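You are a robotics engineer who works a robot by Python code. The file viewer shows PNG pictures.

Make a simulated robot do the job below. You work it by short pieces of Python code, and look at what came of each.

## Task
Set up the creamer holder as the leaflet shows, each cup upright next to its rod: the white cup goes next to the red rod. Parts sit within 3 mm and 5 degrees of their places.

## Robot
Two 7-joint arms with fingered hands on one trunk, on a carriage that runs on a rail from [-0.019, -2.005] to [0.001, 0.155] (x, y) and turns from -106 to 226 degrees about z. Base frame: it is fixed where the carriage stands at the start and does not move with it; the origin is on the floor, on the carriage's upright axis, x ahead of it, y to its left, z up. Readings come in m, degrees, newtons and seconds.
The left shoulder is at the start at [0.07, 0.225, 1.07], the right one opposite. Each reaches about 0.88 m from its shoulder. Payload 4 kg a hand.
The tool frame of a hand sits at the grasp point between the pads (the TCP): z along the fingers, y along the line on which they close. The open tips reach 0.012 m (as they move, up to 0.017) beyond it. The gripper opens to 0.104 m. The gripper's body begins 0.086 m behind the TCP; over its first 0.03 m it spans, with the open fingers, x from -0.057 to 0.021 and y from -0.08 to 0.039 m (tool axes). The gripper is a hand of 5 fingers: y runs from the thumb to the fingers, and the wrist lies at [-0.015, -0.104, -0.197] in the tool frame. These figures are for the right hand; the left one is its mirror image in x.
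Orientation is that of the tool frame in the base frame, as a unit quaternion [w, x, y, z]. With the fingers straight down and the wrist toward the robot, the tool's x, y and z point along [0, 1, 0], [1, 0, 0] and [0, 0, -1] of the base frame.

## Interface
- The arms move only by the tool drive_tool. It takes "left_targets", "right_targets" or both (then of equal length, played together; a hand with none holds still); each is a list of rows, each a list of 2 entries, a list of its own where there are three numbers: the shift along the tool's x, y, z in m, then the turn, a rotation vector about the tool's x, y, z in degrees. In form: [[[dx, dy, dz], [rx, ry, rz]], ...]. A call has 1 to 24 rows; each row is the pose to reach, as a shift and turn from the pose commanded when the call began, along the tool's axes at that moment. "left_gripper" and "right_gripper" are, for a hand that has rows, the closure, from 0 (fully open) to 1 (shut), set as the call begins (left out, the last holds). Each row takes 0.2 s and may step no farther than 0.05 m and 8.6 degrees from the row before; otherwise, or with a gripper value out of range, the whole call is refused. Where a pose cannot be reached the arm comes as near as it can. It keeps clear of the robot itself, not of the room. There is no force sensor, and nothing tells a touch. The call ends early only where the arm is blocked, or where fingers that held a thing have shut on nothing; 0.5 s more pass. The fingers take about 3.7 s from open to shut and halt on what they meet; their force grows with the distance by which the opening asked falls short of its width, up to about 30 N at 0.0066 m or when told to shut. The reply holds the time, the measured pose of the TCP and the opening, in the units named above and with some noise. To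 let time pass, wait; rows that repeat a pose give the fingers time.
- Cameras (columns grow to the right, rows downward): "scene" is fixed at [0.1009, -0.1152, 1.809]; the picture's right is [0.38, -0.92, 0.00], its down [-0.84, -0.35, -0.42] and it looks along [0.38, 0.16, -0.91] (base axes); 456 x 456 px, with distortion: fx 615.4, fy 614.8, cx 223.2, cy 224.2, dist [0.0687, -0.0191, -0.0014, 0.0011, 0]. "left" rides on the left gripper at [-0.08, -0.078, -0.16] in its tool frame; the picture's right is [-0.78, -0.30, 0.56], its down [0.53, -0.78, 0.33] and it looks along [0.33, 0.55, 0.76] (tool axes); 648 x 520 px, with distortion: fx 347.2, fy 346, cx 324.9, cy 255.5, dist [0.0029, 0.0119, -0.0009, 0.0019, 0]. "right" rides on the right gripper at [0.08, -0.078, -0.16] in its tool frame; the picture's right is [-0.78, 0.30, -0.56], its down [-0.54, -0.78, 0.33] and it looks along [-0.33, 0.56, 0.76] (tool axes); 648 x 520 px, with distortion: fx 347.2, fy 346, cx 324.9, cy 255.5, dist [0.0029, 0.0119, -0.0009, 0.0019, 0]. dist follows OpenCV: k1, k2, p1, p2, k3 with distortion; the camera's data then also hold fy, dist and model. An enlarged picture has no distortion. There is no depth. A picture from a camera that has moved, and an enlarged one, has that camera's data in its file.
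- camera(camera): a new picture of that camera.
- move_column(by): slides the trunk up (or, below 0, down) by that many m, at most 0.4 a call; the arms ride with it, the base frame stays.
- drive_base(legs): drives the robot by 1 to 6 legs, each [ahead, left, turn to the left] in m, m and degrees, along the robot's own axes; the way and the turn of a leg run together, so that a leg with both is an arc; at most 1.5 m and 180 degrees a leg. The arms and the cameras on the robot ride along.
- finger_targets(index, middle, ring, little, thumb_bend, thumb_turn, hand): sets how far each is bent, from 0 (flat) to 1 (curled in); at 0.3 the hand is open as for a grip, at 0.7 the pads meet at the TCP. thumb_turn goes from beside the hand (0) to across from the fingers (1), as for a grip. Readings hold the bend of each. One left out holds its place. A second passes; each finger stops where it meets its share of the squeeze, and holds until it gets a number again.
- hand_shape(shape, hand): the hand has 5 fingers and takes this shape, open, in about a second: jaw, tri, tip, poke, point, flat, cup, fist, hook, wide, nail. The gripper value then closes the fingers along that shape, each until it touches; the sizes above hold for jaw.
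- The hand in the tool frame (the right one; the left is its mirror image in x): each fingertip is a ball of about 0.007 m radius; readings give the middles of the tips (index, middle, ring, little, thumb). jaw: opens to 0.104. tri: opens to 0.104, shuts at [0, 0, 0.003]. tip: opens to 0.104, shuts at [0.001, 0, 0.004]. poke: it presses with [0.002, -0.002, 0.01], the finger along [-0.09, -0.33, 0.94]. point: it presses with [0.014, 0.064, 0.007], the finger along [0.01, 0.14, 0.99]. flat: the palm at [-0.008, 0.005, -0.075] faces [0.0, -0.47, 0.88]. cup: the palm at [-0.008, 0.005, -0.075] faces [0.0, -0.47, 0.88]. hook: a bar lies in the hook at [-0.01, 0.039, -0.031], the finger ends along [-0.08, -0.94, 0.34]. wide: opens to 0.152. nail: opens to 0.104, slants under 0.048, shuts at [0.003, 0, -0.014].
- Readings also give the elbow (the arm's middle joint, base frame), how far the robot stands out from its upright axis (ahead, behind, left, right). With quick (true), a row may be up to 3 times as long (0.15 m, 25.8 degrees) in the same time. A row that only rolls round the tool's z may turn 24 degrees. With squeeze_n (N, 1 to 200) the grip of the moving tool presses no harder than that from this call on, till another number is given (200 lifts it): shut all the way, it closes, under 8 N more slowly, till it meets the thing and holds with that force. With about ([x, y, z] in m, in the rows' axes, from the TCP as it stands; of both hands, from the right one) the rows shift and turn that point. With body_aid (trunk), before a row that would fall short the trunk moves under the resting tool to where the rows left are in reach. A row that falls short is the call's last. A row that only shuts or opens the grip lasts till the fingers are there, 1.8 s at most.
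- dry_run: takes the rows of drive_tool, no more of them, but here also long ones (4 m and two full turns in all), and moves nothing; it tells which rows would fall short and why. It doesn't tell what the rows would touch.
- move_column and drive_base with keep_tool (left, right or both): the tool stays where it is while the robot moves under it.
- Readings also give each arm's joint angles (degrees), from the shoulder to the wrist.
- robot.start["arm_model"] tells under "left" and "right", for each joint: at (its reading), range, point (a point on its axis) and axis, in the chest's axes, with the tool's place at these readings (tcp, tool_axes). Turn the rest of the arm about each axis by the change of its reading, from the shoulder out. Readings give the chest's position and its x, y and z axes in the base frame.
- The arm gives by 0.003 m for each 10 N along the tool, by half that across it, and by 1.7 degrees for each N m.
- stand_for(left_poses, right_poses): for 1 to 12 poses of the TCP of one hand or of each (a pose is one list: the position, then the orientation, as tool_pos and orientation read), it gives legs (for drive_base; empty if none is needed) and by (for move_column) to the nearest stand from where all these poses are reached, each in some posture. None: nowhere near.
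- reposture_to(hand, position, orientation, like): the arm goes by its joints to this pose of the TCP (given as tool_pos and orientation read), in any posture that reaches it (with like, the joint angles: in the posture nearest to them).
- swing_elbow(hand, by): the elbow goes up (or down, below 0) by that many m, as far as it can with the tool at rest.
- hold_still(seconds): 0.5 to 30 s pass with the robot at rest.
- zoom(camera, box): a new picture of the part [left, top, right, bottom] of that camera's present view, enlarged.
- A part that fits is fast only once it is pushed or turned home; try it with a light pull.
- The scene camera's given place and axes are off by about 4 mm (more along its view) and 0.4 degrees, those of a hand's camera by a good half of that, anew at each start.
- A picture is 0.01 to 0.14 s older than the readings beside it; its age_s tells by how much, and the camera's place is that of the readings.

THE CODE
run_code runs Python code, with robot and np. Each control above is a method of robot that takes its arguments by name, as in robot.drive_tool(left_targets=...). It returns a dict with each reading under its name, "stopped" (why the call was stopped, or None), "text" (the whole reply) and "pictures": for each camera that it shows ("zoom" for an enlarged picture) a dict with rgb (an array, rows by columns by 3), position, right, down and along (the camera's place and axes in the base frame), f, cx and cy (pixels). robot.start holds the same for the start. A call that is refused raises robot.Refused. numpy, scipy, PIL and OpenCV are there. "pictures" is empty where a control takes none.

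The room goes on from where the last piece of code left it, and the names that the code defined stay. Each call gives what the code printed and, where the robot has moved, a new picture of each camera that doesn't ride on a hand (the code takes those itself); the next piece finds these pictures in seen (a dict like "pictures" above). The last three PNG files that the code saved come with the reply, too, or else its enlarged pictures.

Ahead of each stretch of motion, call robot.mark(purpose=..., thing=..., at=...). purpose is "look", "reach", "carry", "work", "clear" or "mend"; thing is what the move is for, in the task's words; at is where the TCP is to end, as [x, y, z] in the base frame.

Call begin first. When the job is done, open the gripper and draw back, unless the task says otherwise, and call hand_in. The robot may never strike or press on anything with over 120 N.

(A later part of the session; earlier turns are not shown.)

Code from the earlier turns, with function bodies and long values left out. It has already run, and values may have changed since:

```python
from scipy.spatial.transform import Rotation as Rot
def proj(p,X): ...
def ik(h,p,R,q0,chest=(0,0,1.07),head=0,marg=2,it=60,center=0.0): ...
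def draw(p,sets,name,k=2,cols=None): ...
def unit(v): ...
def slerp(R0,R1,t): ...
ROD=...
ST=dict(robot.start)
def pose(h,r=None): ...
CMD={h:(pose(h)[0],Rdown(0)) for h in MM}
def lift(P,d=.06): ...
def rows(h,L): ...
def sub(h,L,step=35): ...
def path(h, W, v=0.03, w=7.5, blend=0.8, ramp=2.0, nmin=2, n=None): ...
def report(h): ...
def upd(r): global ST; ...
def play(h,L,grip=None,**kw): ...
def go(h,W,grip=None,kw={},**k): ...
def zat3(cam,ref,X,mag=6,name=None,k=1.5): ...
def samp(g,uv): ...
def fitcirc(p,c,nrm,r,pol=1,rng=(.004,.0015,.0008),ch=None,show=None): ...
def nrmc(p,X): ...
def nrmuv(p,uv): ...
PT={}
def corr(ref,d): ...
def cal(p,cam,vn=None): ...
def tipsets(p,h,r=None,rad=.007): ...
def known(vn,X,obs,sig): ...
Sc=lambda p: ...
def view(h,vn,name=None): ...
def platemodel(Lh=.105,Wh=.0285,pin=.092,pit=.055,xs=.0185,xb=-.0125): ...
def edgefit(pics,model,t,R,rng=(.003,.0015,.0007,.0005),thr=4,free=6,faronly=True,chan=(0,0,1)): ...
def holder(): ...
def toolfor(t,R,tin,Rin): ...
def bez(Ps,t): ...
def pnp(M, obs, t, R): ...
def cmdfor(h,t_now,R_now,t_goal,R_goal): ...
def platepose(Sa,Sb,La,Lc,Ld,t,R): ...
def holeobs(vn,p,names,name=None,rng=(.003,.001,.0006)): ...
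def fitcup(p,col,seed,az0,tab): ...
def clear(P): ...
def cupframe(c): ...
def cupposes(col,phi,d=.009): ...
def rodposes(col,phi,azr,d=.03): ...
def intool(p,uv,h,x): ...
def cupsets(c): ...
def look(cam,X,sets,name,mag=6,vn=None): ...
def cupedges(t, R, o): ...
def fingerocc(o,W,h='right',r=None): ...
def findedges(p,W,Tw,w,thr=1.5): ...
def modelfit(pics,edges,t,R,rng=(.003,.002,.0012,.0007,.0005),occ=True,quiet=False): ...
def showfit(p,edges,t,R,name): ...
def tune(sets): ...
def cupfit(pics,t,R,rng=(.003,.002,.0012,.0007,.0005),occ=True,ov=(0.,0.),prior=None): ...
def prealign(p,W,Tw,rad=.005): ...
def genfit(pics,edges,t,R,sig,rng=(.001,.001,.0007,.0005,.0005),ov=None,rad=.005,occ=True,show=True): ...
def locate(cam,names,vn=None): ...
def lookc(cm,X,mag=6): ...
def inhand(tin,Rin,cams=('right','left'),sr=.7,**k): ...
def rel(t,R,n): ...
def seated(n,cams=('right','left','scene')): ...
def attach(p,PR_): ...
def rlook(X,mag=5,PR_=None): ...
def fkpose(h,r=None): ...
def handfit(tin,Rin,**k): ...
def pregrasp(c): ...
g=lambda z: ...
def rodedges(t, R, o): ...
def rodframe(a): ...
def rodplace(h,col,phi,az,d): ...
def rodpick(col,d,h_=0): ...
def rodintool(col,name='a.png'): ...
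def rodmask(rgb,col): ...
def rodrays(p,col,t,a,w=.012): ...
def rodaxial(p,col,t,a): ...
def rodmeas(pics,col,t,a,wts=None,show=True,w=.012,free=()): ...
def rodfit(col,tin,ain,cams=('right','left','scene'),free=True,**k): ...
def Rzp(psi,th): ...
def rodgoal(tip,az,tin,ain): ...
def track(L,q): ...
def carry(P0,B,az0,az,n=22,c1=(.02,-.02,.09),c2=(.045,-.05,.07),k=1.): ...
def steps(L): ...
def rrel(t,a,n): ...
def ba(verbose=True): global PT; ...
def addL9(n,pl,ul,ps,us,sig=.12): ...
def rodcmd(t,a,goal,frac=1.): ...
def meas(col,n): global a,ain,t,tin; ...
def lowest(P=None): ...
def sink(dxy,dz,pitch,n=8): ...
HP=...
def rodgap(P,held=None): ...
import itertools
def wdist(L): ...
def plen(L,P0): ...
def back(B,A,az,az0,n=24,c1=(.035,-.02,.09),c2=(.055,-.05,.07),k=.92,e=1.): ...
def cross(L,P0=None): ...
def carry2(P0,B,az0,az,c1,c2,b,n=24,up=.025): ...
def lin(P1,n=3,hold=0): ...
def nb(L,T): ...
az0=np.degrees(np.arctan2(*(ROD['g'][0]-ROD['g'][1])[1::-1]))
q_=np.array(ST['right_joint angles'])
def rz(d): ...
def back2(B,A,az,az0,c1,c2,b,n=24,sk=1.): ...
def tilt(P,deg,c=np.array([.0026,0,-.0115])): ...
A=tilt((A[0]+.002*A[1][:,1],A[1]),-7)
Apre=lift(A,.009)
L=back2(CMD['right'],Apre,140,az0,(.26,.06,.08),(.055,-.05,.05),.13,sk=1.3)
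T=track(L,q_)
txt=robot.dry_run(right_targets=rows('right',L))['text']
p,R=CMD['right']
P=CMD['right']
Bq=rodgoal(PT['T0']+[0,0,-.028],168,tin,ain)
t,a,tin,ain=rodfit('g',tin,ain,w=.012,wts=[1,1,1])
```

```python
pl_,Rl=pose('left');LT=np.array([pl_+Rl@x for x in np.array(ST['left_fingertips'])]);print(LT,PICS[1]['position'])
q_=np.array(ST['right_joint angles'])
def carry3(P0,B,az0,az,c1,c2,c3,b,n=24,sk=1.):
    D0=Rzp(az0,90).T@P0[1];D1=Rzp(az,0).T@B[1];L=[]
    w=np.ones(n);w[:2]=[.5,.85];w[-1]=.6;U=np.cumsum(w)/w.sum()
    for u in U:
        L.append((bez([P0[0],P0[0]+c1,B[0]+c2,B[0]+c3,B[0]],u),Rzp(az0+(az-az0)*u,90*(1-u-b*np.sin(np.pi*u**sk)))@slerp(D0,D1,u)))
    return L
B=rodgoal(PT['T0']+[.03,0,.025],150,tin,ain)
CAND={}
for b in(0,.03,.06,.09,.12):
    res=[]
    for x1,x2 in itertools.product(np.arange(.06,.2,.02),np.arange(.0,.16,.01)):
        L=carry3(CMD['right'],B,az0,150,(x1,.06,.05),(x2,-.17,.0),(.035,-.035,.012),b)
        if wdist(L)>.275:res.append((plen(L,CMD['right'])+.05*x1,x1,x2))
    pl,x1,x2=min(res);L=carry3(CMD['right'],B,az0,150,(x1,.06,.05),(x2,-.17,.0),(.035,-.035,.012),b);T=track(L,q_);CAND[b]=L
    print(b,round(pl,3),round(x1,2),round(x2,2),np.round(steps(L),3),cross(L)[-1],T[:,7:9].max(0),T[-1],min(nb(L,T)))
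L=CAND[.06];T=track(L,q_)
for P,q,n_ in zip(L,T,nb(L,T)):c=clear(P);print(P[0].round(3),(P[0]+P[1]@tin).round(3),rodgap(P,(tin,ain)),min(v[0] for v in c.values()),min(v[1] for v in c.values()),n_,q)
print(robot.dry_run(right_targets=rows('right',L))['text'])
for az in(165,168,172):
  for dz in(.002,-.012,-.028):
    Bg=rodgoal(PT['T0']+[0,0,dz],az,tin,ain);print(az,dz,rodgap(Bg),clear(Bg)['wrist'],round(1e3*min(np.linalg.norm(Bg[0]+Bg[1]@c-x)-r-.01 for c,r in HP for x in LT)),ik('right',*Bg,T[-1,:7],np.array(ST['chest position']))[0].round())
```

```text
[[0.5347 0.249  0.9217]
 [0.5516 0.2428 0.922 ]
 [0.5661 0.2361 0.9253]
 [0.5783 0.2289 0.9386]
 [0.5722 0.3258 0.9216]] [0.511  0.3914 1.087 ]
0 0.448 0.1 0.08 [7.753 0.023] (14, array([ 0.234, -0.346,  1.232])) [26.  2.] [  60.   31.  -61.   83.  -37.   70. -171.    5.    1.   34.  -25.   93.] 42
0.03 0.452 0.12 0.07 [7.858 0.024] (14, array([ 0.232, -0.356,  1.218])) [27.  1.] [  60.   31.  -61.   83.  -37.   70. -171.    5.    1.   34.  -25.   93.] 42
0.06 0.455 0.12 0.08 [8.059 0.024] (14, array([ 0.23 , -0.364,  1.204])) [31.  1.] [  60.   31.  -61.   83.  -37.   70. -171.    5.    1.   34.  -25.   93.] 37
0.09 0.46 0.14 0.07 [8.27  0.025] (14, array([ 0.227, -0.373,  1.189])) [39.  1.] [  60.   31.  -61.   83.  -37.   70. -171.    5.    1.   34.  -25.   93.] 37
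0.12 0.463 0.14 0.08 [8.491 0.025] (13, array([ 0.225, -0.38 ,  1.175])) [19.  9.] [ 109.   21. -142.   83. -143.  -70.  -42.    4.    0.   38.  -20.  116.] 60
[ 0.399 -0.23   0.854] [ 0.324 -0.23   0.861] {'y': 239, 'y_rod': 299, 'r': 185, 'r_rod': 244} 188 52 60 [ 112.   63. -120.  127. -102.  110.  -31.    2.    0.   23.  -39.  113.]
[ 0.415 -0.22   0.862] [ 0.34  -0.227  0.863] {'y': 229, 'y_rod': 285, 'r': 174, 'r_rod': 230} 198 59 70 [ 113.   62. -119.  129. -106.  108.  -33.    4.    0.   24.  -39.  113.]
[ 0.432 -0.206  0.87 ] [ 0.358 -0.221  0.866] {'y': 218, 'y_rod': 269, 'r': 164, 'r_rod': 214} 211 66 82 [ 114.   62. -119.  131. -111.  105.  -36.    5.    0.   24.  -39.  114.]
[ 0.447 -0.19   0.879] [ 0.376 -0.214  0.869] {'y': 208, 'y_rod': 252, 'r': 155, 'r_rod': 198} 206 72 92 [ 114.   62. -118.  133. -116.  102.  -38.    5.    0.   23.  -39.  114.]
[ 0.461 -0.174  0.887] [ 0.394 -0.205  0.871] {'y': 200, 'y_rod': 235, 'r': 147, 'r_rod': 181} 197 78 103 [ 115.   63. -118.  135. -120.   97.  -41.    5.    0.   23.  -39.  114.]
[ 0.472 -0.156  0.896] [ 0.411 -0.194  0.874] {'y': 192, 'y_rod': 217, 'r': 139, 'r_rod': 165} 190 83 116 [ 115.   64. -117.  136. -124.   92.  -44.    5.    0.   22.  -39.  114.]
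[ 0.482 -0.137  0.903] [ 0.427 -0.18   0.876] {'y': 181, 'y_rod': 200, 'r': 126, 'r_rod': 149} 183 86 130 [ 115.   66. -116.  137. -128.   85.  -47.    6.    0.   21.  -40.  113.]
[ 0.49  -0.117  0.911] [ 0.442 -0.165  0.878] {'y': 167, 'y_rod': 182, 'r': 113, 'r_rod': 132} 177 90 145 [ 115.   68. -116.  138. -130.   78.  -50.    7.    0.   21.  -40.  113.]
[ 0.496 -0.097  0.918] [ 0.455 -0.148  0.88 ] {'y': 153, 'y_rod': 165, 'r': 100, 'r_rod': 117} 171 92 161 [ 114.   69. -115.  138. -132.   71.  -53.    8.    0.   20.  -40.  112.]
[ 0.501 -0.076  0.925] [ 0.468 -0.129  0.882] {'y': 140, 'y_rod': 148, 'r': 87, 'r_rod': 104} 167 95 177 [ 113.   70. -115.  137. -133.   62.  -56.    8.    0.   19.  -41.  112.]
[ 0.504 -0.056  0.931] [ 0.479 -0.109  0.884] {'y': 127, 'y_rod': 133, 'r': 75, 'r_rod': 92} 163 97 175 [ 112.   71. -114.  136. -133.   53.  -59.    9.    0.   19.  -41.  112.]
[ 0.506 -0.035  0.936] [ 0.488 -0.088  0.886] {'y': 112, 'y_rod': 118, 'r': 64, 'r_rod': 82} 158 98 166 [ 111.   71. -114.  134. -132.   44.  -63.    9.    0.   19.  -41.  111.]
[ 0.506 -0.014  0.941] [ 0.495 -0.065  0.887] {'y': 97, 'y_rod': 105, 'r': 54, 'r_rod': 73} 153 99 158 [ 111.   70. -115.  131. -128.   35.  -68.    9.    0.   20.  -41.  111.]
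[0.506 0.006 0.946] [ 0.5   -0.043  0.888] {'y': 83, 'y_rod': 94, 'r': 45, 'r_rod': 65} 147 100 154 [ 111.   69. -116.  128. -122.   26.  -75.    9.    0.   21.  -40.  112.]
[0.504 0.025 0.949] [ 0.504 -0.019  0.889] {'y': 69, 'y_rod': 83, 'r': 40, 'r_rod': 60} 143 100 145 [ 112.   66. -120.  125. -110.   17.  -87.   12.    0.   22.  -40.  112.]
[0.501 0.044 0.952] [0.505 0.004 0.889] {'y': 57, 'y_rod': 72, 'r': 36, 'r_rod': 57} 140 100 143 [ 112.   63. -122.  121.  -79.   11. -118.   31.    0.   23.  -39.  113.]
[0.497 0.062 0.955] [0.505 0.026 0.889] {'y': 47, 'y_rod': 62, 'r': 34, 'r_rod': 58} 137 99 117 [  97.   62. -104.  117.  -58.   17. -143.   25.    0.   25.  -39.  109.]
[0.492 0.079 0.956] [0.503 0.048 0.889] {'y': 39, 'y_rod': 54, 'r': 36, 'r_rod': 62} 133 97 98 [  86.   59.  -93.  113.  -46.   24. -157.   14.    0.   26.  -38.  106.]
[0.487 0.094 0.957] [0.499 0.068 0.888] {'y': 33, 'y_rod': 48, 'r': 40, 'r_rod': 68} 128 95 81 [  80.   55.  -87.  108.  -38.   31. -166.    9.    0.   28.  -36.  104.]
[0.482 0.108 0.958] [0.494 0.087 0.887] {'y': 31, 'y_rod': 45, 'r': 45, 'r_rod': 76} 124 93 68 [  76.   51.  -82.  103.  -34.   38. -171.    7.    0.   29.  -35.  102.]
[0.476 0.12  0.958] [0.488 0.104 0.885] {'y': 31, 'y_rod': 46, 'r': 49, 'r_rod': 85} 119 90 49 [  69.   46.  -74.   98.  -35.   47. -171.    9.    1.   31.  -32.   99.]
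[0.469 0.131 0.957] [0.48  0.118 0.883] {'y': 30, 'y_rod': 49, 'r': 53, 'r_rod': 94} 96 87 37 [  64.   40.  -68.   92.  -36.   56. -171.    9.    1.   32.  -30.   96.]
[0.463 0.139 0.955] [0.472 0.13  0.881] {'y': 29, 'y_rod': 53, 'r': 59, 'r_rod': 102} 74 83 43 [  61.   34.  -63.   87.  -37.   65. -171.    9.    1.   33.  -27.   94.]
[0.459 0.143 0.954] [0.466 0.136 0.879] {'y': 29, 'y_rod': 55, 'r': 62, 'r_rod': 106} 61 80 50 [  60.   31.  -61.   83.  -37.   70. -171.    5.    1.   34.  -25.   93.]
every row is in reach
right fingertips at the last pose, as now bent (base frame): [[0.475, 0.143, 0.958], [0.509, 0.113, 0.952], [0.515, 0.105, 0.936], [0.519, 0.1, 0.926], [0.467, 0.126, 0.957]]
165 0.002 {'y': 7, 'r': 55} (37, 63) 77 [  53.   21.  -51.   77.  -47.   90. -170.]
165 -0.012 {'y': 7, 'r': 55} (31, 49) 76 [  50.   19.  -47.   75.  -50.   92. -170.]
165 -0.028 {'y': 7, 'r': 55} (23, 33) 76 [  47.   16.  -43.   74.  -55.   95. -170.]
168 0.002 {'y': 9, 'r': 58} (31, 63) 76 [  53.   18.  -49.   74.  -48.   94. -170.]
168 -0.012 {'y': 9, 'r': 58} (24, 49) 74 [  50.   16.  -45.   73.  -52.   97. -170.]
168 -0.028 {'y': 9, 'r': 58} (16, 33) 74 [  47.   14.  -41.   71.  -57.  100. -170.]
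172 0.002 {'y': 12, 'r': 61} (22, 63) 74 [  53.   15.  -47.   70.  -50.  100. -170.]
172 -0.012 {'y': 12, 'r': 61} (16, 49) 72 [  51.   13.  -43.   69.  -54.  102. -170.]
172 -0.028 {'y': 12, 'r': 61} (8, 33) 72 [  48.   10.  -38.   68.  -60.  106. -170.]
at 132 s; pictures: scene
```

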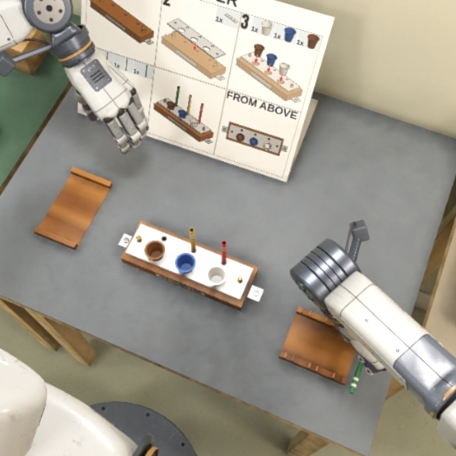

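```python
def carry3(P0,B,az0,az,c1,c2,c3,b,n=24):
    D0=Rzp(az0,90).T@P0[1];D1=Rzp(az,0).T@B[1]
    f=lambda u:Rzp(az0+(az-az0)*u,90*(1-u-b*np.sin(np.pi*u**1.15)))@slerp(D0,D1,u)
    us=np.linspace(0,1,41);Rs=[f(u) for u in us];s=np.r_[0,np.cumsum([Rot.from_matrix(b_@a_.T).magnitude() for a_,b_ in zip(Rs[:-1],Rs[1:])])]
    w=np.ones(n);w[:2]=[.5,.85];w[-1]=.6;U=np.cumsum(w)/w.sum()
    return [(bez([P0[0],P0[0]+c1,B[0]+c2,B[0]+c3,B[0]],u),f(np.interp(u*s[-1],s,us))) for u in U]
B=rodgoal(PT['T0']+[.02,0,.018],155,tin,ain)
CAND={}
for b in(.12,.15,.18,.21):
    res=[]
    for x1,x2 in itertools.product(np.arange(.10,.2,.02),np.arange(.06,.16,.01)):
        L=carry3(CMD['right'],B,az0,155,(x1,.06,.06),(x2,-.17,-.005),(.04,-.03,.012),b)
        if wdist(L)>.275:res.append((plen(L,CMD['right'])+.05*x1,x1,x2))
    pl,x1,x2=min(res);L=carry3(CMD['right'],B,az0,155,(x1,.06,.06),(x2,-.17,-.005),(.04,-.03,.012),b);T=track(L,q_);CAND[b]=L
    print(b,round(pl,3),round(x1,2),round(x2,2),np.round(steps(L),3),cross(L)[-1],T[:,7:9].max(0),T[-1],min(nb(L,T)))
L=CAND[.18];T=track(L,q_)
for P,q,n_ in zip(L,T,nb(L,T)):c=clear(P);print(P[0].round(3),(P[0]+P[1]@tin).round(3),rodgap(P,(tin,ain)),min(v[0] for v in c.values()),min(v[1] for v in c.values()),n_,q)
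print(robot.dry_run(right_targets=rows('right',L))['text'])
ext=[rodgoal(PT['T0']+[0,0,dz],168,tin,ain) for dz in(.002,-.012,-.028)]
print(track(L+ext,q_)[-3:]);print(robot.dry_run(right_targets=rows('right',L[1::2]+ext))['text'])
```

```text
0.12 0.462 0.1 0.13 [7.954 0.024] (14, array([ 0.234, -0.375,  1.174])) [23.  3.] [ 108.   19. -142.   81. -145.  -74.  -41.    5.    0.   39.  -19.  116.] 61
0.15 0.463 0.14 0.09 [7.987 0.025] (14, array([ 0.229, -0.383,  1.155])) [14.  0.] [ 108.   19. -143.   81. -145.  -75.  -42.    5.    0.   39.  -19.  116.] 60
0.18 0.467 0.14 0.1 [8.028 0.026] (14, array([ 0.228, -0.388,  1.139])) [12.  0.] [ 106.   21. -139.   81. -149.  -73.  -39.    5.    0.   38.  -20.  115.] 60
0.21 0.47 0.14 0.11 [8.077 0.026] (14, array([ 0.227, -0.392,  1.122])) [11.  0.] [ 103.   24. -132.   81. -155.  -71.  -35.    5.    0.   38.  -22.  113.] 60
[ 0.4   -0.23   0.855] [ 0.325 -0.23   0.862] {'y': 239, 'y_rod': 299, 'r': 184, 'r_rod': 244} 187 53 60 [ 112.   63. -120.  126. -102.  110.  -31.    2.    0.   23.  -39.  113.]
[ 0.419 -0.22   0.863] [ 0.344 -0.226  0.865] {'y': 229, 'y_rod': 286, 'r': 174, 'r_rod': 231} 196 61 71 [ 113.   62. -119.  128. -106.  108.  -33.    4.    0.   24.  -39.  113.]
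[ 0.438 -0.206  0.873] [ 0.365 -0.22   0.867] {'y': 218, 'y_rod': 270, 'r': 164, 'r_rod': 216} 208 68 82 [ 114.   62. -119.  130. -111.  105.  -35.    5.    0.   24.  -38.  114.]
[ 0.455 -0.19   0.881] [ 0.384 -0.213  0.869] {'y': 208, 'y_rod': 254, 'r': 155, 'r_rod': 200} 201 73 93 [ 114.   62. -118.  132. -116.  101.  -37.    5.    0.   24.  -38.  114.]
[ 0.47  -0.174  0.89 ] [ 0.403 -0.203  0.871] {'y': 200, 'y_rod': 238, 'r': 147, 'r_rod': 185} 191 79 104 [ 115.   63. -117.  134. -121.   97.  -39.    5.    0.   23.  -39.  114.]
[ 0.482 -0.156  0.897] [ 0.42  -0.191  0.872] {'y': 192, 'y_rod': 221, 'r': 139, 'r_rod': 170} 183 82 117 [ 115.   64. -117.  135. -126.   91.  -41.    5.    0.   22.  -39.  113.]
[ 0.492 -0.137  0.904] [ 0.437 -0.177  0.873] {'y': 181, 'y_rod': 204, 'r': 127, 'r_rod': 154} 175 84 130 [ 114.   66. -116.  137. -130.   85.  -43.    6.    0.   22.  -40.  113.]
[ 0.5   -0.117  0.911] [ 0.451 -0.161  0.874] {'y': 168, 'y_rod': 187, 'r': 114, 'r_rod': 139} 169 86 145 [ 113.   68. -116.  138. -134.   78.  -44.    7.    0.   21.  -40.  112.]
[ 0.506 -0.097  0.917] [ 0.464 -0.143  0.874] {'y': 154, 'y_rod': 171, 'r': 101, 'r_rod': 125} 164 87 160 [ 112.   69. -116.  138. -138.   70.  -46.    8.    0.   20.  -41.  112.]
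[ 0.51  -0.076  0.923] [ 0.476 -0.123  0.875] {'y': 141, 'y_rod': 154, 'r': 88, 'r_rod': 111} 159 87 171 [ 111.   71. -115.  137. -140.   61.  -47.    9.    0.   19.  -41.  111.]
[ 0.512 -0.055  0.928] [ 0.486 -0.102  0.875] {'y': 128, 'y_rod': 139, 'r': 76, 'r_rod': 99} 155 88 165 [ 110.   72. -115.  136. -142.   51.  -49.    9.    0.   19.  -41.  111.]
[ 0.512 -0.034  0.932] [ 0.493 -0.08   0.876] {'y': 114, 'y_rod': 124, 'r': 64, 'r_rod': 87} 150 88 155 [ 108.   72. -115.  135. -144.   41.  -50.   10.    0.   19.  -41.  110.]
[ 0.512 -0.014  0.936] [ 0.499 -0.057  0.876] {'y': 98, 'y_rod': 110, 'r': 53, 'r_rod': 76} 145 88 147 [ 107.   72. -115.  132. -143.   31.  -52.   10.    0.   19.  -41.  110.]
[0.509 0.007 0.94 ] [ 0.502 -0.033  0.876] {'y': 83, 'y_rod': 96, 'r': 43, 'r_rod': 67} 140 87 136 [ 106.   70. -116.  129. -141.   21.  -55.   10.    0.   20.  -41.  110.]
[0.506 0.027 0.943] [ 0.504 -0.01   0.877] {'y': 68, 'y_rod': 83, 'r': 34, 'r_rod': 60} 137 87 131 [ 108.   67. -120.  126. -136.   11.  -60.   11.    0.   21.  -40.  111.]
[0.501 0.045 0.946] [0.503 0.013 0.877] {'y': 54, 'y_rod': 70, 'r': 28, 'r_rod': 57} 135 86 127 [ 113.   62. -129.  122. -132.   -1.  -63.   12.    0.   24.  -39.  113.]
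[0.496 0.063 0.948] [0.501 0.036 0.878] {'y': 42, 'y_rod': 58, 'r': 26, 'r_rod': 57} 134 85 131 [ 117.   55. -136.  117. -133.  -14.  -60.   12.    0.   26.  -37.  115.]
[0.489 0.08  0.949] [0.496 0.057 0.878] {'y': 32, 'y_rod': 49, 'r': 27, 'r_rod': 60} 129 84 142 [ 117.   49. -139.  112. -135.  -24.  -56.   11.    0.   28.  -34.  117.]
[0.483 0.096 0.95 ] [0.491 0.076 0.878] {'y': 25, 'y_rod': 42, 'r': 31, 'r_rod': 67} 125 83 149 [ 116.   44. -140.  107. -138.  -34.  -52.   10.    0.   31.  -32.  117.]
[0.475 0.109 0.951] [0.484 0.093 0.877] {'y': 22, 'y_rod': 39, 'r': 35, 'r_rod': 75} 122 82 157 [ 114.   39. -141.  102. -140.  -43.  -48.    9.    0.   33.  -30.  117.]
[0.468 0.121 0.95 ] [0.477 0.108 0.877] {'y': 22, 'y_rod': 40, 'r': 40, 'r_rod': 84} 108 80 171 [ 112.   34. -140.   96. -143.  -52.  -46.    9.    0.   35.  -27.  117.]
[0.46  0.131 0.95 ] [0.469 0.121 0.875] {'y': 20, 'y_rod': 44, 'r': 46, 'r_rod': 93} 86 78 183 [ 110.   29. -140.   90. -145.  -60.  -43.    8.    0.   36.  -24.  116.]
[0.453 0.139 0.948] [0.461 0.131 0.874] {'y': 20, 'y_rod': 48, 'r': 54, 'r_rod': 100} 65 75 191 [ 107.   24. -139.   84. -148.  -68.  -40.    8.    0.   38.  -22.  115.]
[0.449 0.143 0.947] [0.456 0.136 0.872] {'y': 21, 'y_rod': 51, 'r': 59, 'r_rod': 104} 53 73 203 [ 106.   21. -139.   81. -149.  -73.  -39.    5.    0.   38.  -20.  115.]
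every row is in reach
right fingertips at the last pose, as now bent (base frame): [[0.465, 0.143, 0.951], [0.501, 0.116, 0.945], [0.507, 0.109, 0.929], [0.512, 0.105, 0.919], [0.458, 0.126, 0.95]]
[[ 102.   15. -139.   74. -154.  -84.  -39.   11.    0.   40.  -17.  113.]
 [ 101.   14. -139.   73. -155.  -84.  -40.    2.    0.   40.  -17.  112.]
 [  99.   14. -139.   71. -155.  -84.  -41.    2.    0.   40.  -16.  111.]]
every row is in reach
right fingertips at the last pose, as now bent (base frame): [[0.443, 0.145, 0.905], [0.484, 0.126, 0.899], [0.492, 0.121, 0.883], [0.498, 0.118, 0.873], [0.44, 0.126, 0.904]]
at 132 s; pictures: scene
```

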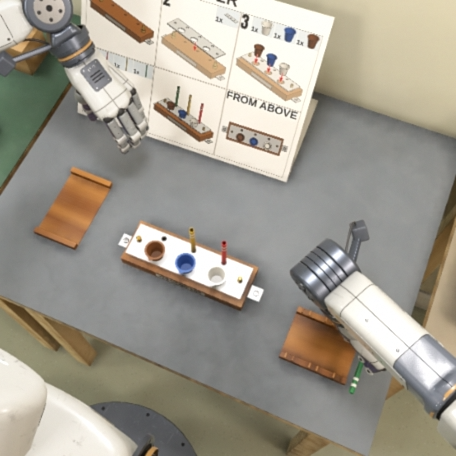

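```python
B=rodgoal(PT['T0']+[.008,0,.014],163,tin,ain)
L=carry3(CMD['right'],B,az0,163,(.14,.06,.065),(.12,-.17,0),(.05,-.025,.014),.21);T=track(L,q_)
g=[min(rodgap(P,(tin,ain)).values()) for P in L]
print(steps(L),wdist(L),cross(L)[-1],T[:,7:9].max(0),T[-1],g,clear(L[-1])['wrist'])
txt=robot.dry_run(right_targets=rows('right',L))['text'];print(txt)
assert txt.startswith('every row') and steps(L)[0]<8.58 and min(g)>=14 and cross(L)[-1][1][2]<1.15 and T[-1,5]<0 and wdist(L)>.268
play('right',L)
meas('g','T0');print(lowest())
```

```text
(np.float64(8.375636247065984), np.float64(0.026023144116176893)) 0.27634485207071413 (13, array([ 0.219, -0.393,  1.14 ])) [14.  0.] [ 105.   16. -140.   77. -150.  -81.  -40.    5.    0.   39.  -18.  115.] [184, 175, 165, 156, 149, 141, 129, 116, 103, 91, 79, 67, 56, 45, 36, 29, 25, 25, 21, 17, 16, 15, 14, 15] (41, 75)
every row is in reach
right fingertips at the last pose, as now bent (base frame): [[0.452, 0.144, 0.947], [0.491, 0.122, 0.941], [0.498, 0.116, 0.925], [0.504, 0.113, 0.915], [0.447, 0.126, 0.946]]
right t 137.4 stopped: None | pos [0.4362 0.1409 0.9415] err mm [ 0.3 -0.8 -1.6] deg [0.01 0.23 0.04] gap 0.0026 
  q [103.8, 17.4, -137.9, 76.4, -152.6, -80.1, -38.1] elbow [0.3931, -0.1825, 1.1354] chest [0.001, 0.1314, 1.0738] 
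  bend [0.75, 0.99, 1.0, 1.0, 0.5, 1.0] tips [[0.0047, 0.0069, -0.0136], [-0.0078, -0.0023, -0.0575], [-0.0245, -0.0051, -0.0635], [-0.0356, -0.0062, -0.0685], [0.0034, -0.0121, -0.0153]]
  view0 n=28 z 83..112 width 7.74 res 0.01 bands [-0.01 -0.01] off [-0.2 -1.2 -1.1]
  view1 n=21 z 84..110 width 7.56 res 0.03 bands [-0.01 -0.02  0.02  0.09] off [ 0. -0.  0.]
  view2 n=8 z 109..115 width 7.12 res 0.12 bands [-0.33] off [-0.  0. -0.]
tip in tool [-77.8425  -3.4482  -2.1524] axis [ 0.9971  0.007  -0.0758] at pinch [ 3.     -2.8794 -8.3015]
TIP rel hole [ 8.16 -4.17 11.82] tilt deg [-1.35  3.54]
{'wrist': 81, 'palm': 70, 'little': [65.0, 29.0, 57.0]}
at 137 s; pictures: scene, a.png, b.png, c.png
```

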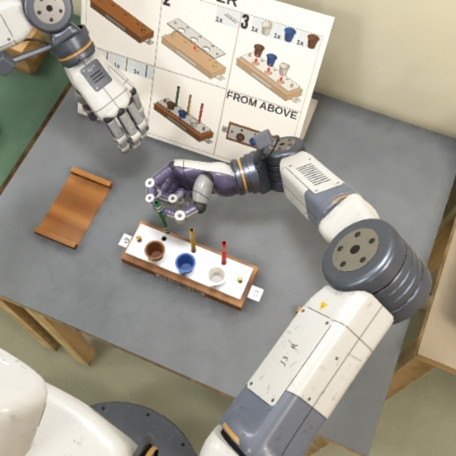

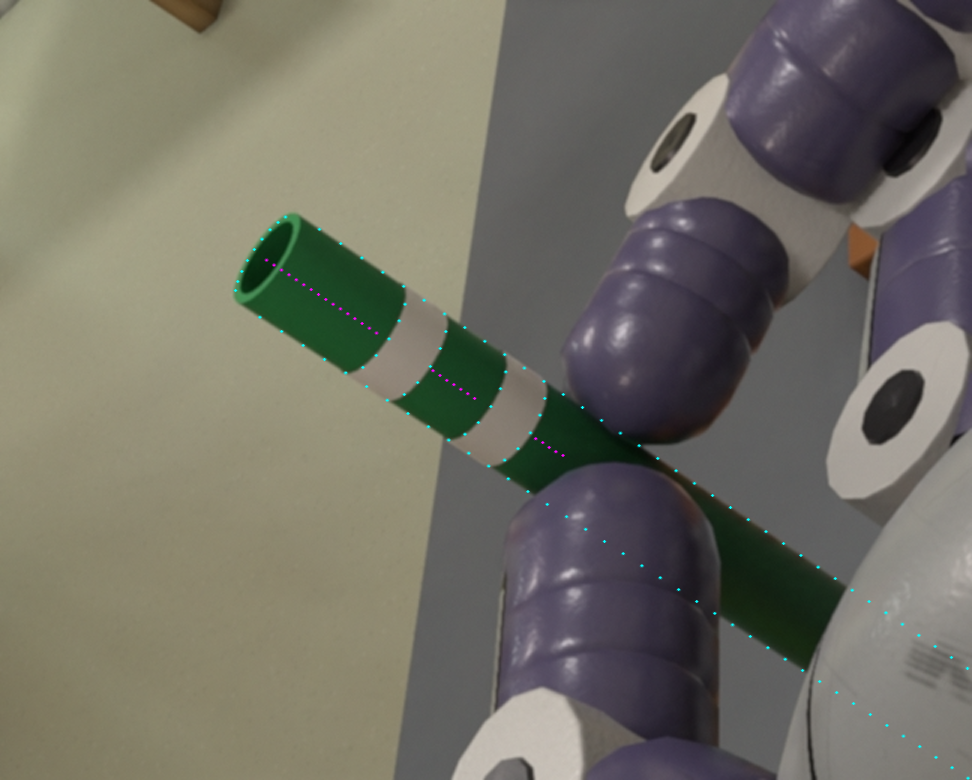

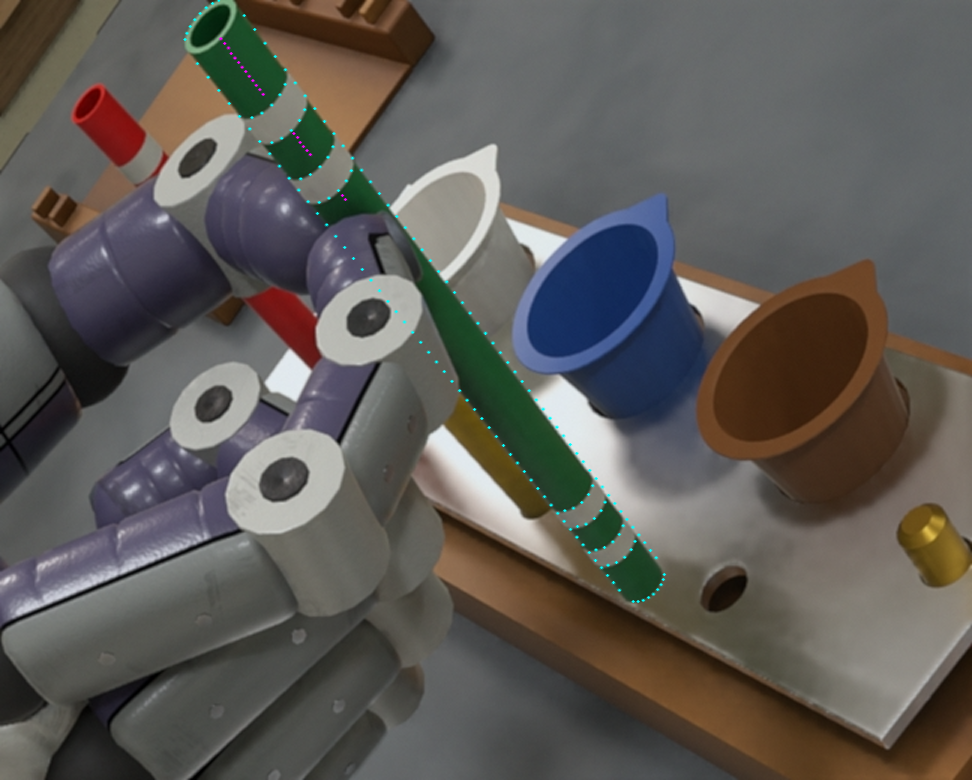

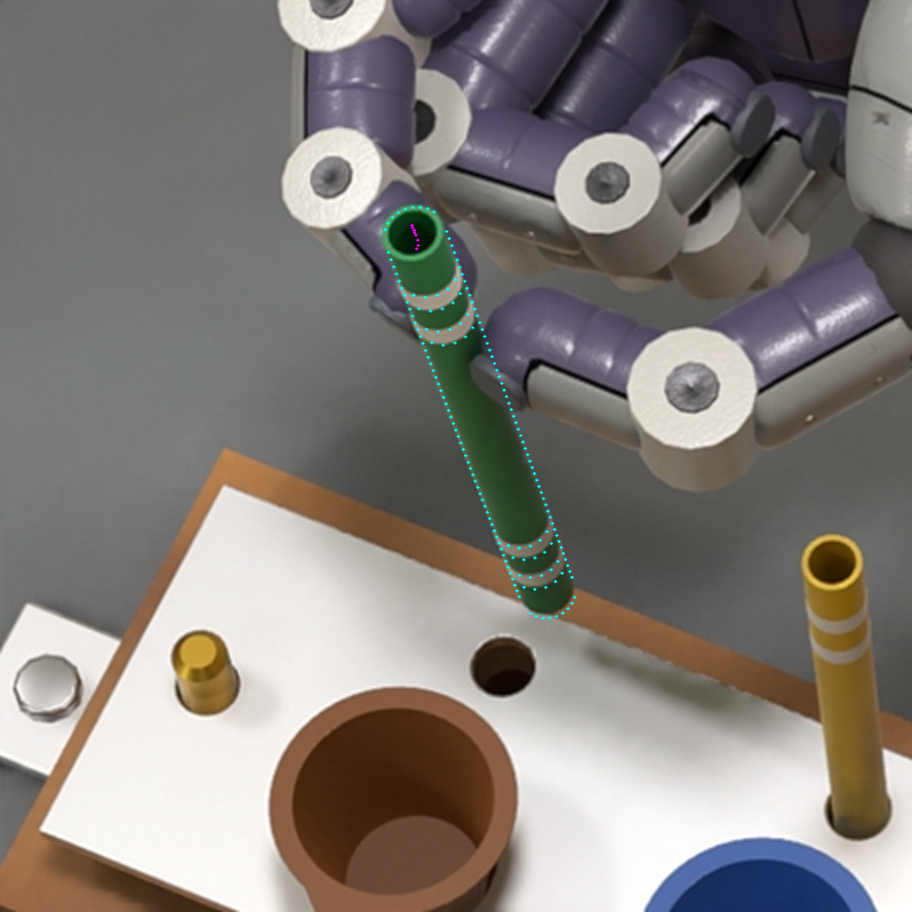

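```python
for p_ in PICS[1:]:
    for z in(.005,.03,.05,.065,.105):
        u,v=proj(p_,np.array([t+z*a]))[0];print(z,p_['rgb'][int(v),int(u)])
```

```text
0.005 [26 64 34]
0.03 [29 67 37]
0.05 [28 65 36]
0.065 [63 76 73]
0.105 [25 70 37]
0.005 [115 107  91]
0.03 [39 66 37]
0.05 [38 64 34]
0.065 [39 63 34]
0.105 [ 53 119  68]
at 137 s; pictures: none, as the robot has not moved
```

```python
def rodrays(p,col,t,a,w=.012):
    m=rodmask(p['rgb'],col).astype(float);o=p['position'];zs=np.arange(-.001,.113,.0007);s=np.linspace(-w,w,241);Ed=[];Z_=[]
    for z in zs:
        C=t+z*a;n=unit(np.cross(C-o,a));v=np.nan_to_num(samp(m,proj(p,C+np.outer(s,n))))>.5
        if v.sum()<10:continue
        i=np.flatnonzero(v);runs=np.split(i,np.flatnonzero(np.diff(i)>25)+1);k=min(runs,key=lambda r:abs(s[r[-1]]-s[r[0]]-.008)+.1*abs(s[r].mean()))
        if k[0]>0 and k[-1]<240 and abs(s[k[-1]]-s[k[0]]-.0074)<.0013:
            c=(s[k[0]]+s[k[-1]])/2;Ed+=[C+(c-.00378)*n,C+(c+.00378)*n];Z_.append(z)
    if len(Z_)<4:return np.zeros((0,3)),np.zeros(0)
    E,n,ok=findedges(p,np.array(Ed),np.tile(a,(len(Ed),1)),.0007,1.0);wd=np.linalg.norm(E[0::2]-E[1::2],axis=1);k=ok[0::2]&ok[1::2]&(abs(wd-.00755)<.0003)
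    if k.sum()<4:return np.zeros((0,3)),np.zeros(0)
    return ((E[0::2]+E[1::2])/2)[k],wd[k]
meas('g','T0')
```

```text
view0 n=41 z 54..112 width 7.70 res 0.03 bands [-0.   -0.01] off [-0.1 -0.7 -0.8]
  view1 n=79 z -0..110 width 7.49 res 0.03 bands [-0.2  -0.16  0.1   0.19] off [-0.  0.  0.]
  view2 n=22 z 25..109 width 7.56 res 0.16 bands [] off [ 0. -0.  0.]
tip in tool [-77.4992  -2.7423  -2.4008] axis [ 0.9973  0.004  -0.0737] at pinch [ 3.     -2.4189 -8.3466]
TIP rel hole [ 8.57 -3.54 12.16] tilt deg [-1.53  3.41]
at 137 s; pictures: a.png, b.png, c.png
```

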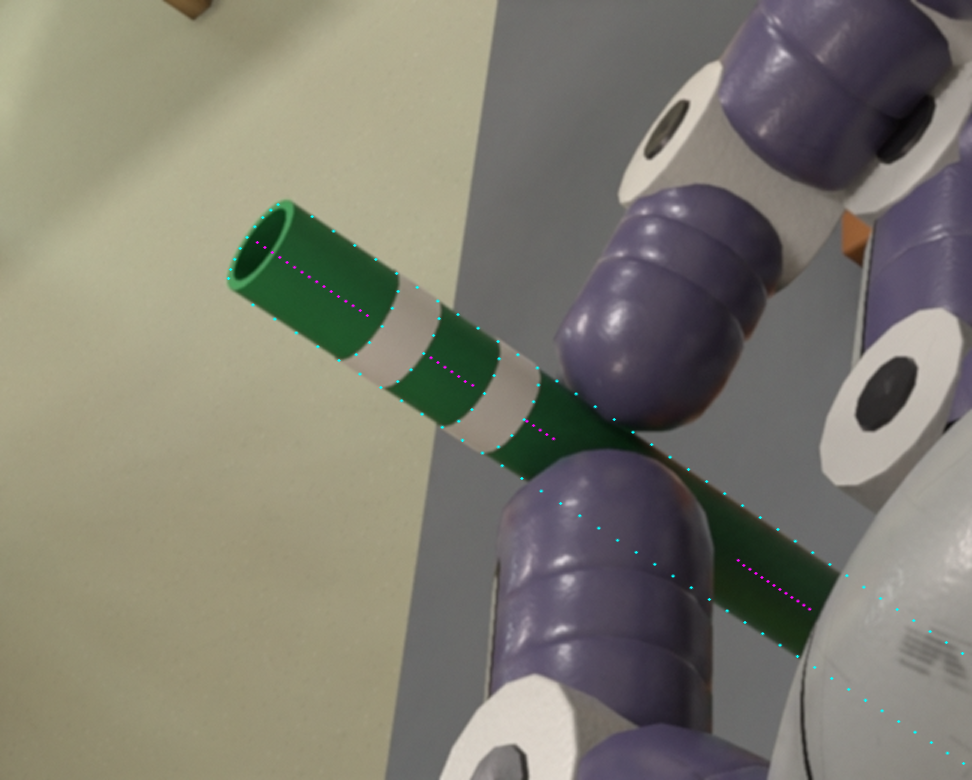

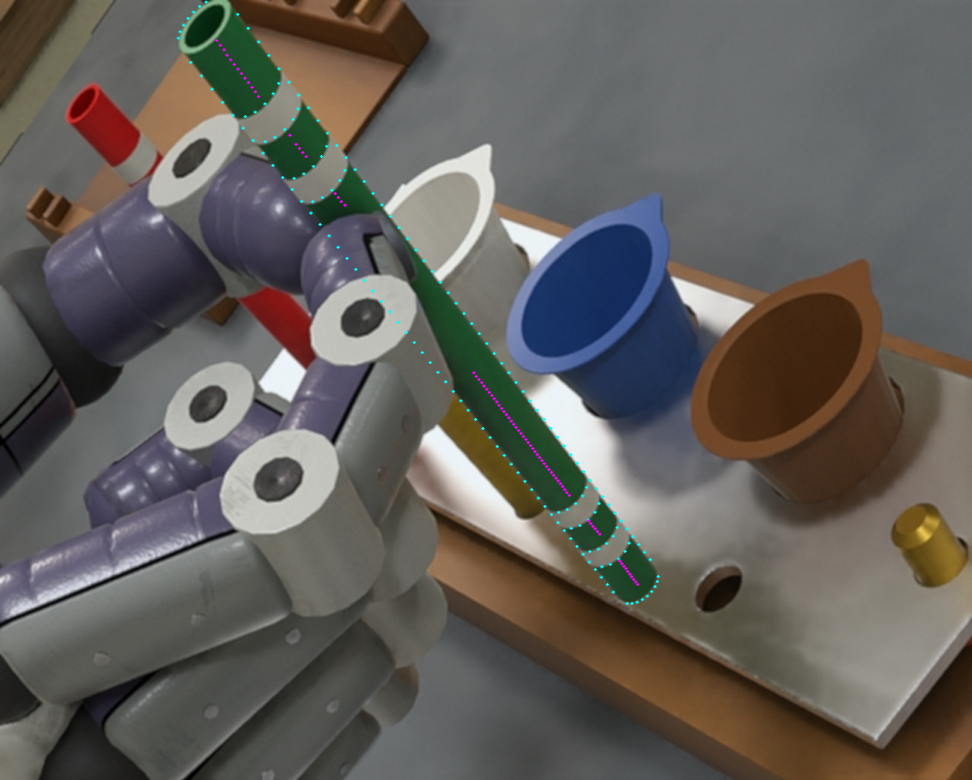

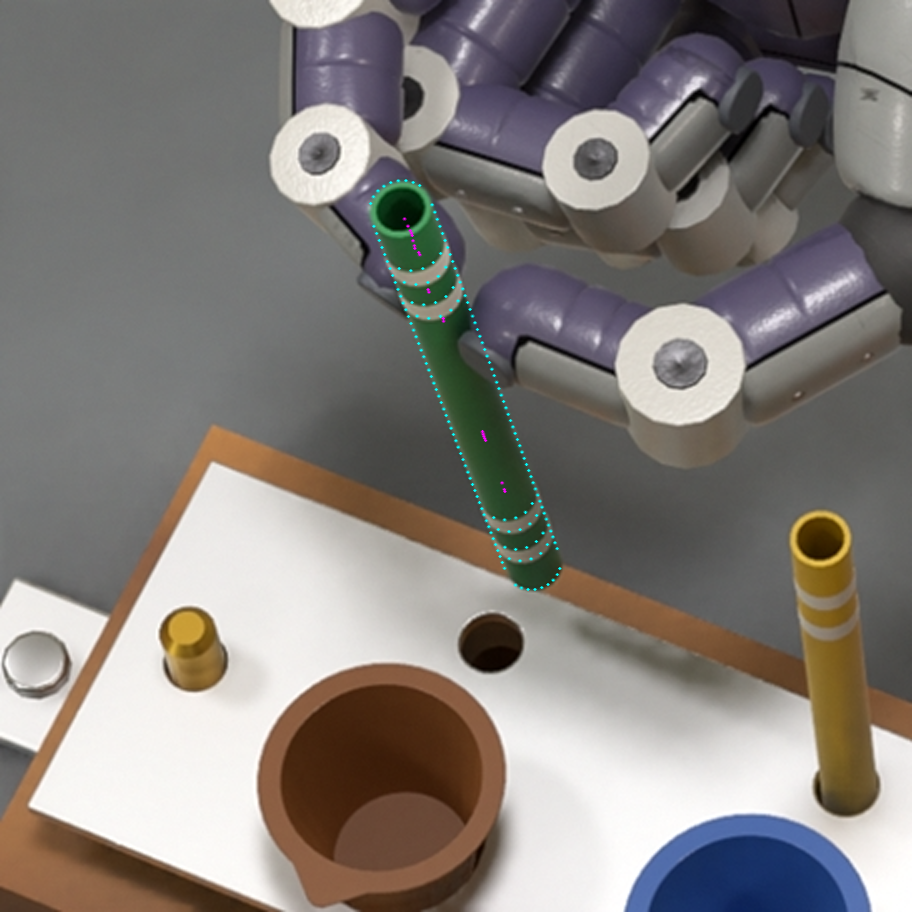

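```python
goal=PT['T0']+[-.0002,-.0002,.0025]
p,R=rodcmd(t,a,goal);P1=(goal+rz(4)@(p-goal),rz(4)@R)
for dz in(0,-.014,-.03):print(rodgap(lift(P1,dz)),clear(lift(P1,dz))['wrist'],lowest(lift(P1,dz)))
assert clear(P1)['wrist'][0]>15 and rodgap(P1)['y']>=6
play('right',lin(P1,5))
meas('g','T0');print(lowest())
```

```text
{'y': 8, 'r': 57} (27, 53) {'wrist': 61, 'palm': 61, 'little': [59.0, 33.0, 47.0]}
{'y': 8, 'r': 57} (20, 39) {'wrist': 47, 'palm': 47, 'little': [59.0, 33.0, 33.0]}
{'y': 8, 'r': 57} (12, 23) {'wrist': 31, 'palm': 31, 'little': [59.0, 33.0, 17.0]}
right t 138.8 stopped: None | pos [0.4302 0.1397 0.9338] err mm [ 1.3 -0.3 -0.2] deg [ 0.   -0.07  0.04] gap 0.0026 
  q [100.2, 16.0, -136.7, 73.2, -153.3, -85.0, -39.8] elbow [0.3966, -0.1727, 1.1182] chest [0.0009, 0.1314, 1.0738] 
  bend [0.75, 0.99, 1.0, 1.0, 0.5, 1.0] tips [[0.0047, 0.0069, -0.0136], [-0.0078, -0.0023, -0.0575], [-0.0245, -0.0051, -0.0635], [-0.0356, -0.0062, -0.0685], [0.0034, -0.0121, -0.0153]]
  view0 n=39 z 54..112 width 7.70 res 0.00 bands [-0.02  0.01] off [-0.3 -0.9 -0.5]
  view1 n=76 z -0..110 width 7.58 res 0.05 bands [-0.05  0.    0.05] off [0. 0. 0.]
  view2 n=10 z 78..108 width 7.57 res 0.13 bands [] off [ 0. -0.  0.]
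tip in tool [-76.7524  -3.2441  -4.0402] axis [ 0.998  -0.0005 -0.0625] at pinch [ 3.     -3.2854 -9.036 ]
TIP rel hole [ 1.22 -1.05  3.36] tilt deg [-0.68 -0.11]
{'wrist': 60, 'palm': 59, 'little': [59.0, 32.0, 46.0]}
at 139 s; pictures: scene, a.png, b.png, c.png
```

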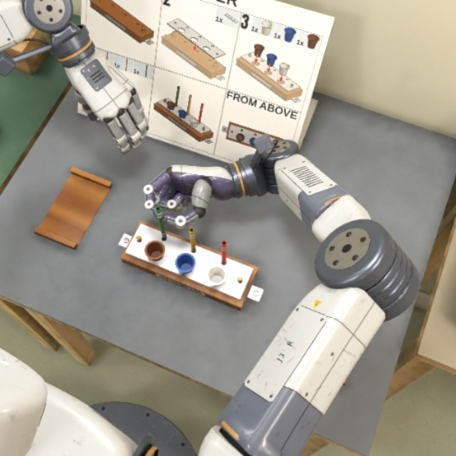

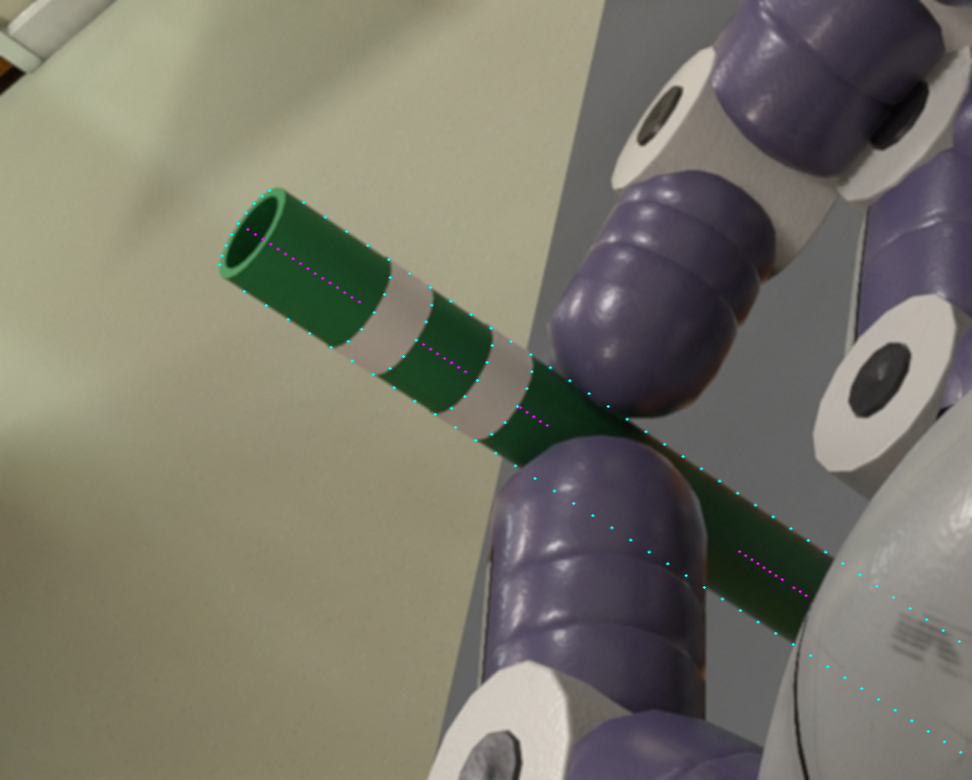

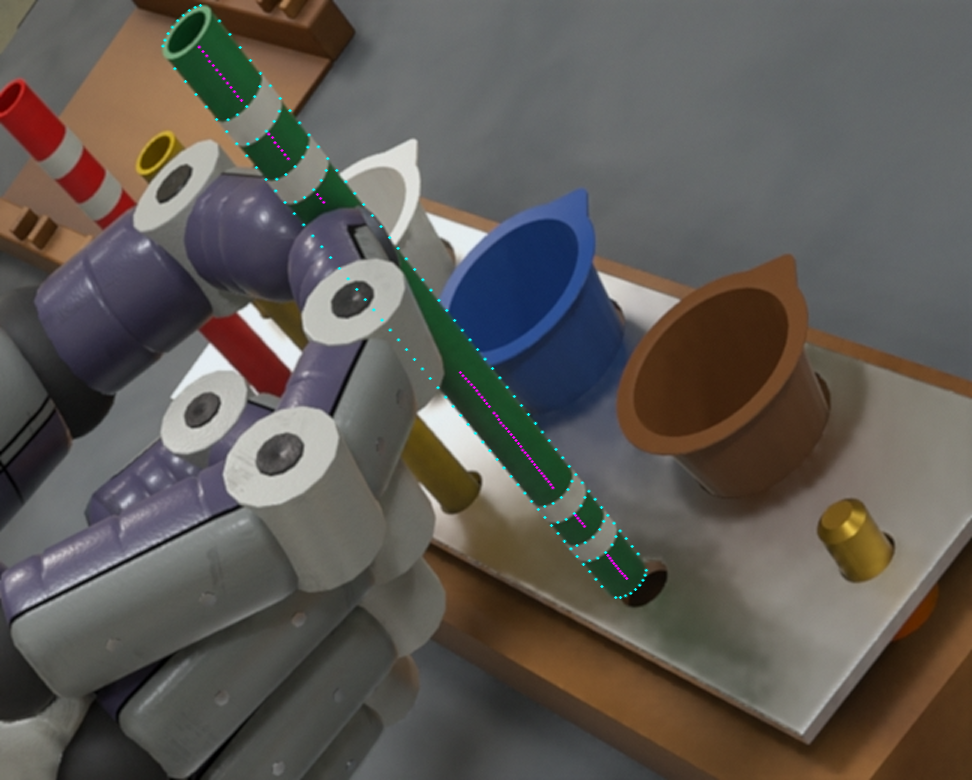

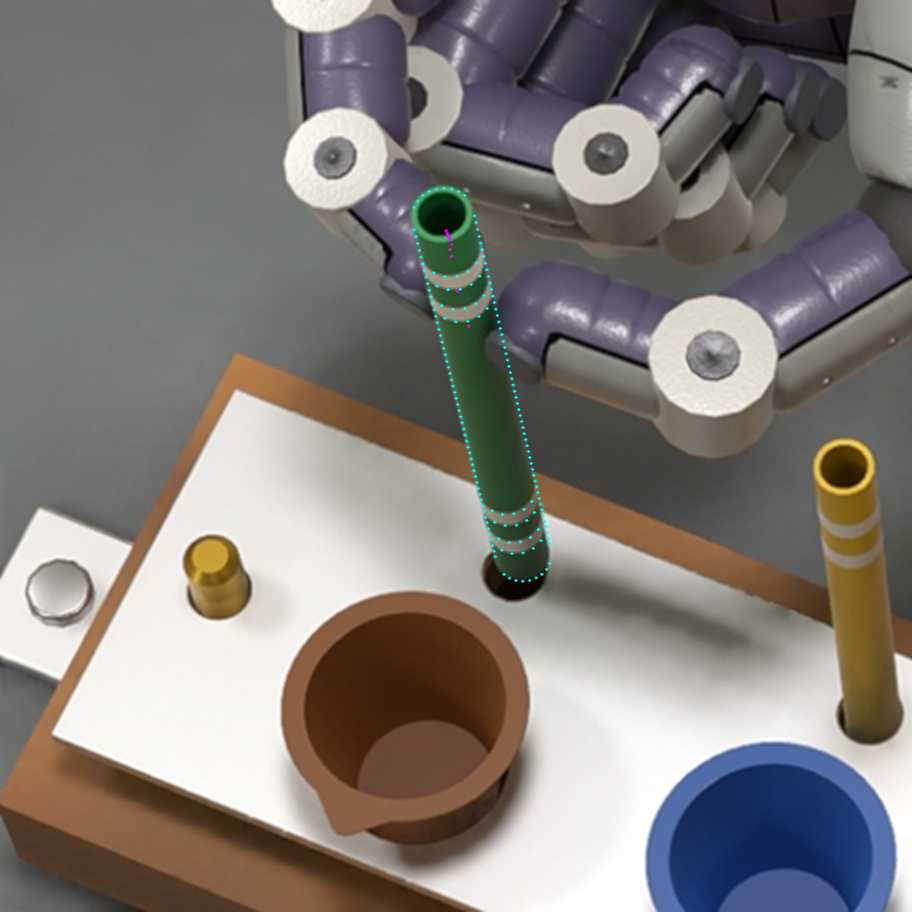

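```python
rodrays0=rodrays
def rodrays(p,col,t,a,w=.012):
    if w>.002:return rodrays0(p,col,t,a,w)
    m=rodmask(p['rgb'],col).astype(float);o=p['position'];Ed=[]
    for z in np.arange(.0005,.111,.0007):
        C=t+z*a;n=unit(np.cross(C-o,a))
        if C[2]>.856 and np.nan_to_num(samp(m,proj(p,C+np.outer([-.002,0,.002],n)))).min()>.5:Ed+=[C-.00378*n,C+.00378*n]
    if len(Ed)<8:return np.zeros((0,3)),np.zeros(0)
    E,n,ok=findedges(p,np.array(Ed),np.tile(a,(len(Ed),1)),w,1.0);wd=np.linalg.norm(E[0::2]-E[1::2],axis=1);k=ok[0::2]&ok[1::2]&(abs(wd-.0075)<.00035)
    return ((E[0::2]+E[1::2])/2)[k],wd[k]
def meas(col,n):
    global t,a,tin,ain
    import io,contextlib
    with contextlib.redirect_stdout(io.StringIO()):t,a,tin,ain=rodfit(col,tin,ain,w=.009,wts=[.5,1,1])
    rrel(t,a,n)
    t,a=rodmeas(PICS[1:],col,t,a,w=.001);Pc,Rc=CMD['right'];tin,ain=Rc.T@(t-Pc),Rc.T@a
    print('tip in tool',tin*1e3,ain);rrel(t,a,n)
meas('g','T0')
```

```text
TIP rel hole [ 1.21 -1.18  3.22] tilt deg [-0.69 -0.07]
  view0 n=77 z 1..110 width 7.56 res 0.05 bands [-0.02  0.02] off [-0.  0. -0.]
  view1 n=61 z 8..106 width 7.46 res 0.14 bands [] off [ 0. -0.  0.]
tip in tool [-76.5542  -2.5843  -4.1567] [ 0.9981 -0.0011 -0.0621]
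TIP rel hole [ 1.47 -0.43  3.57] tilt deg [-0.71 -0.13]
at 139 s; pictures: c.png, a.png, b.png
```

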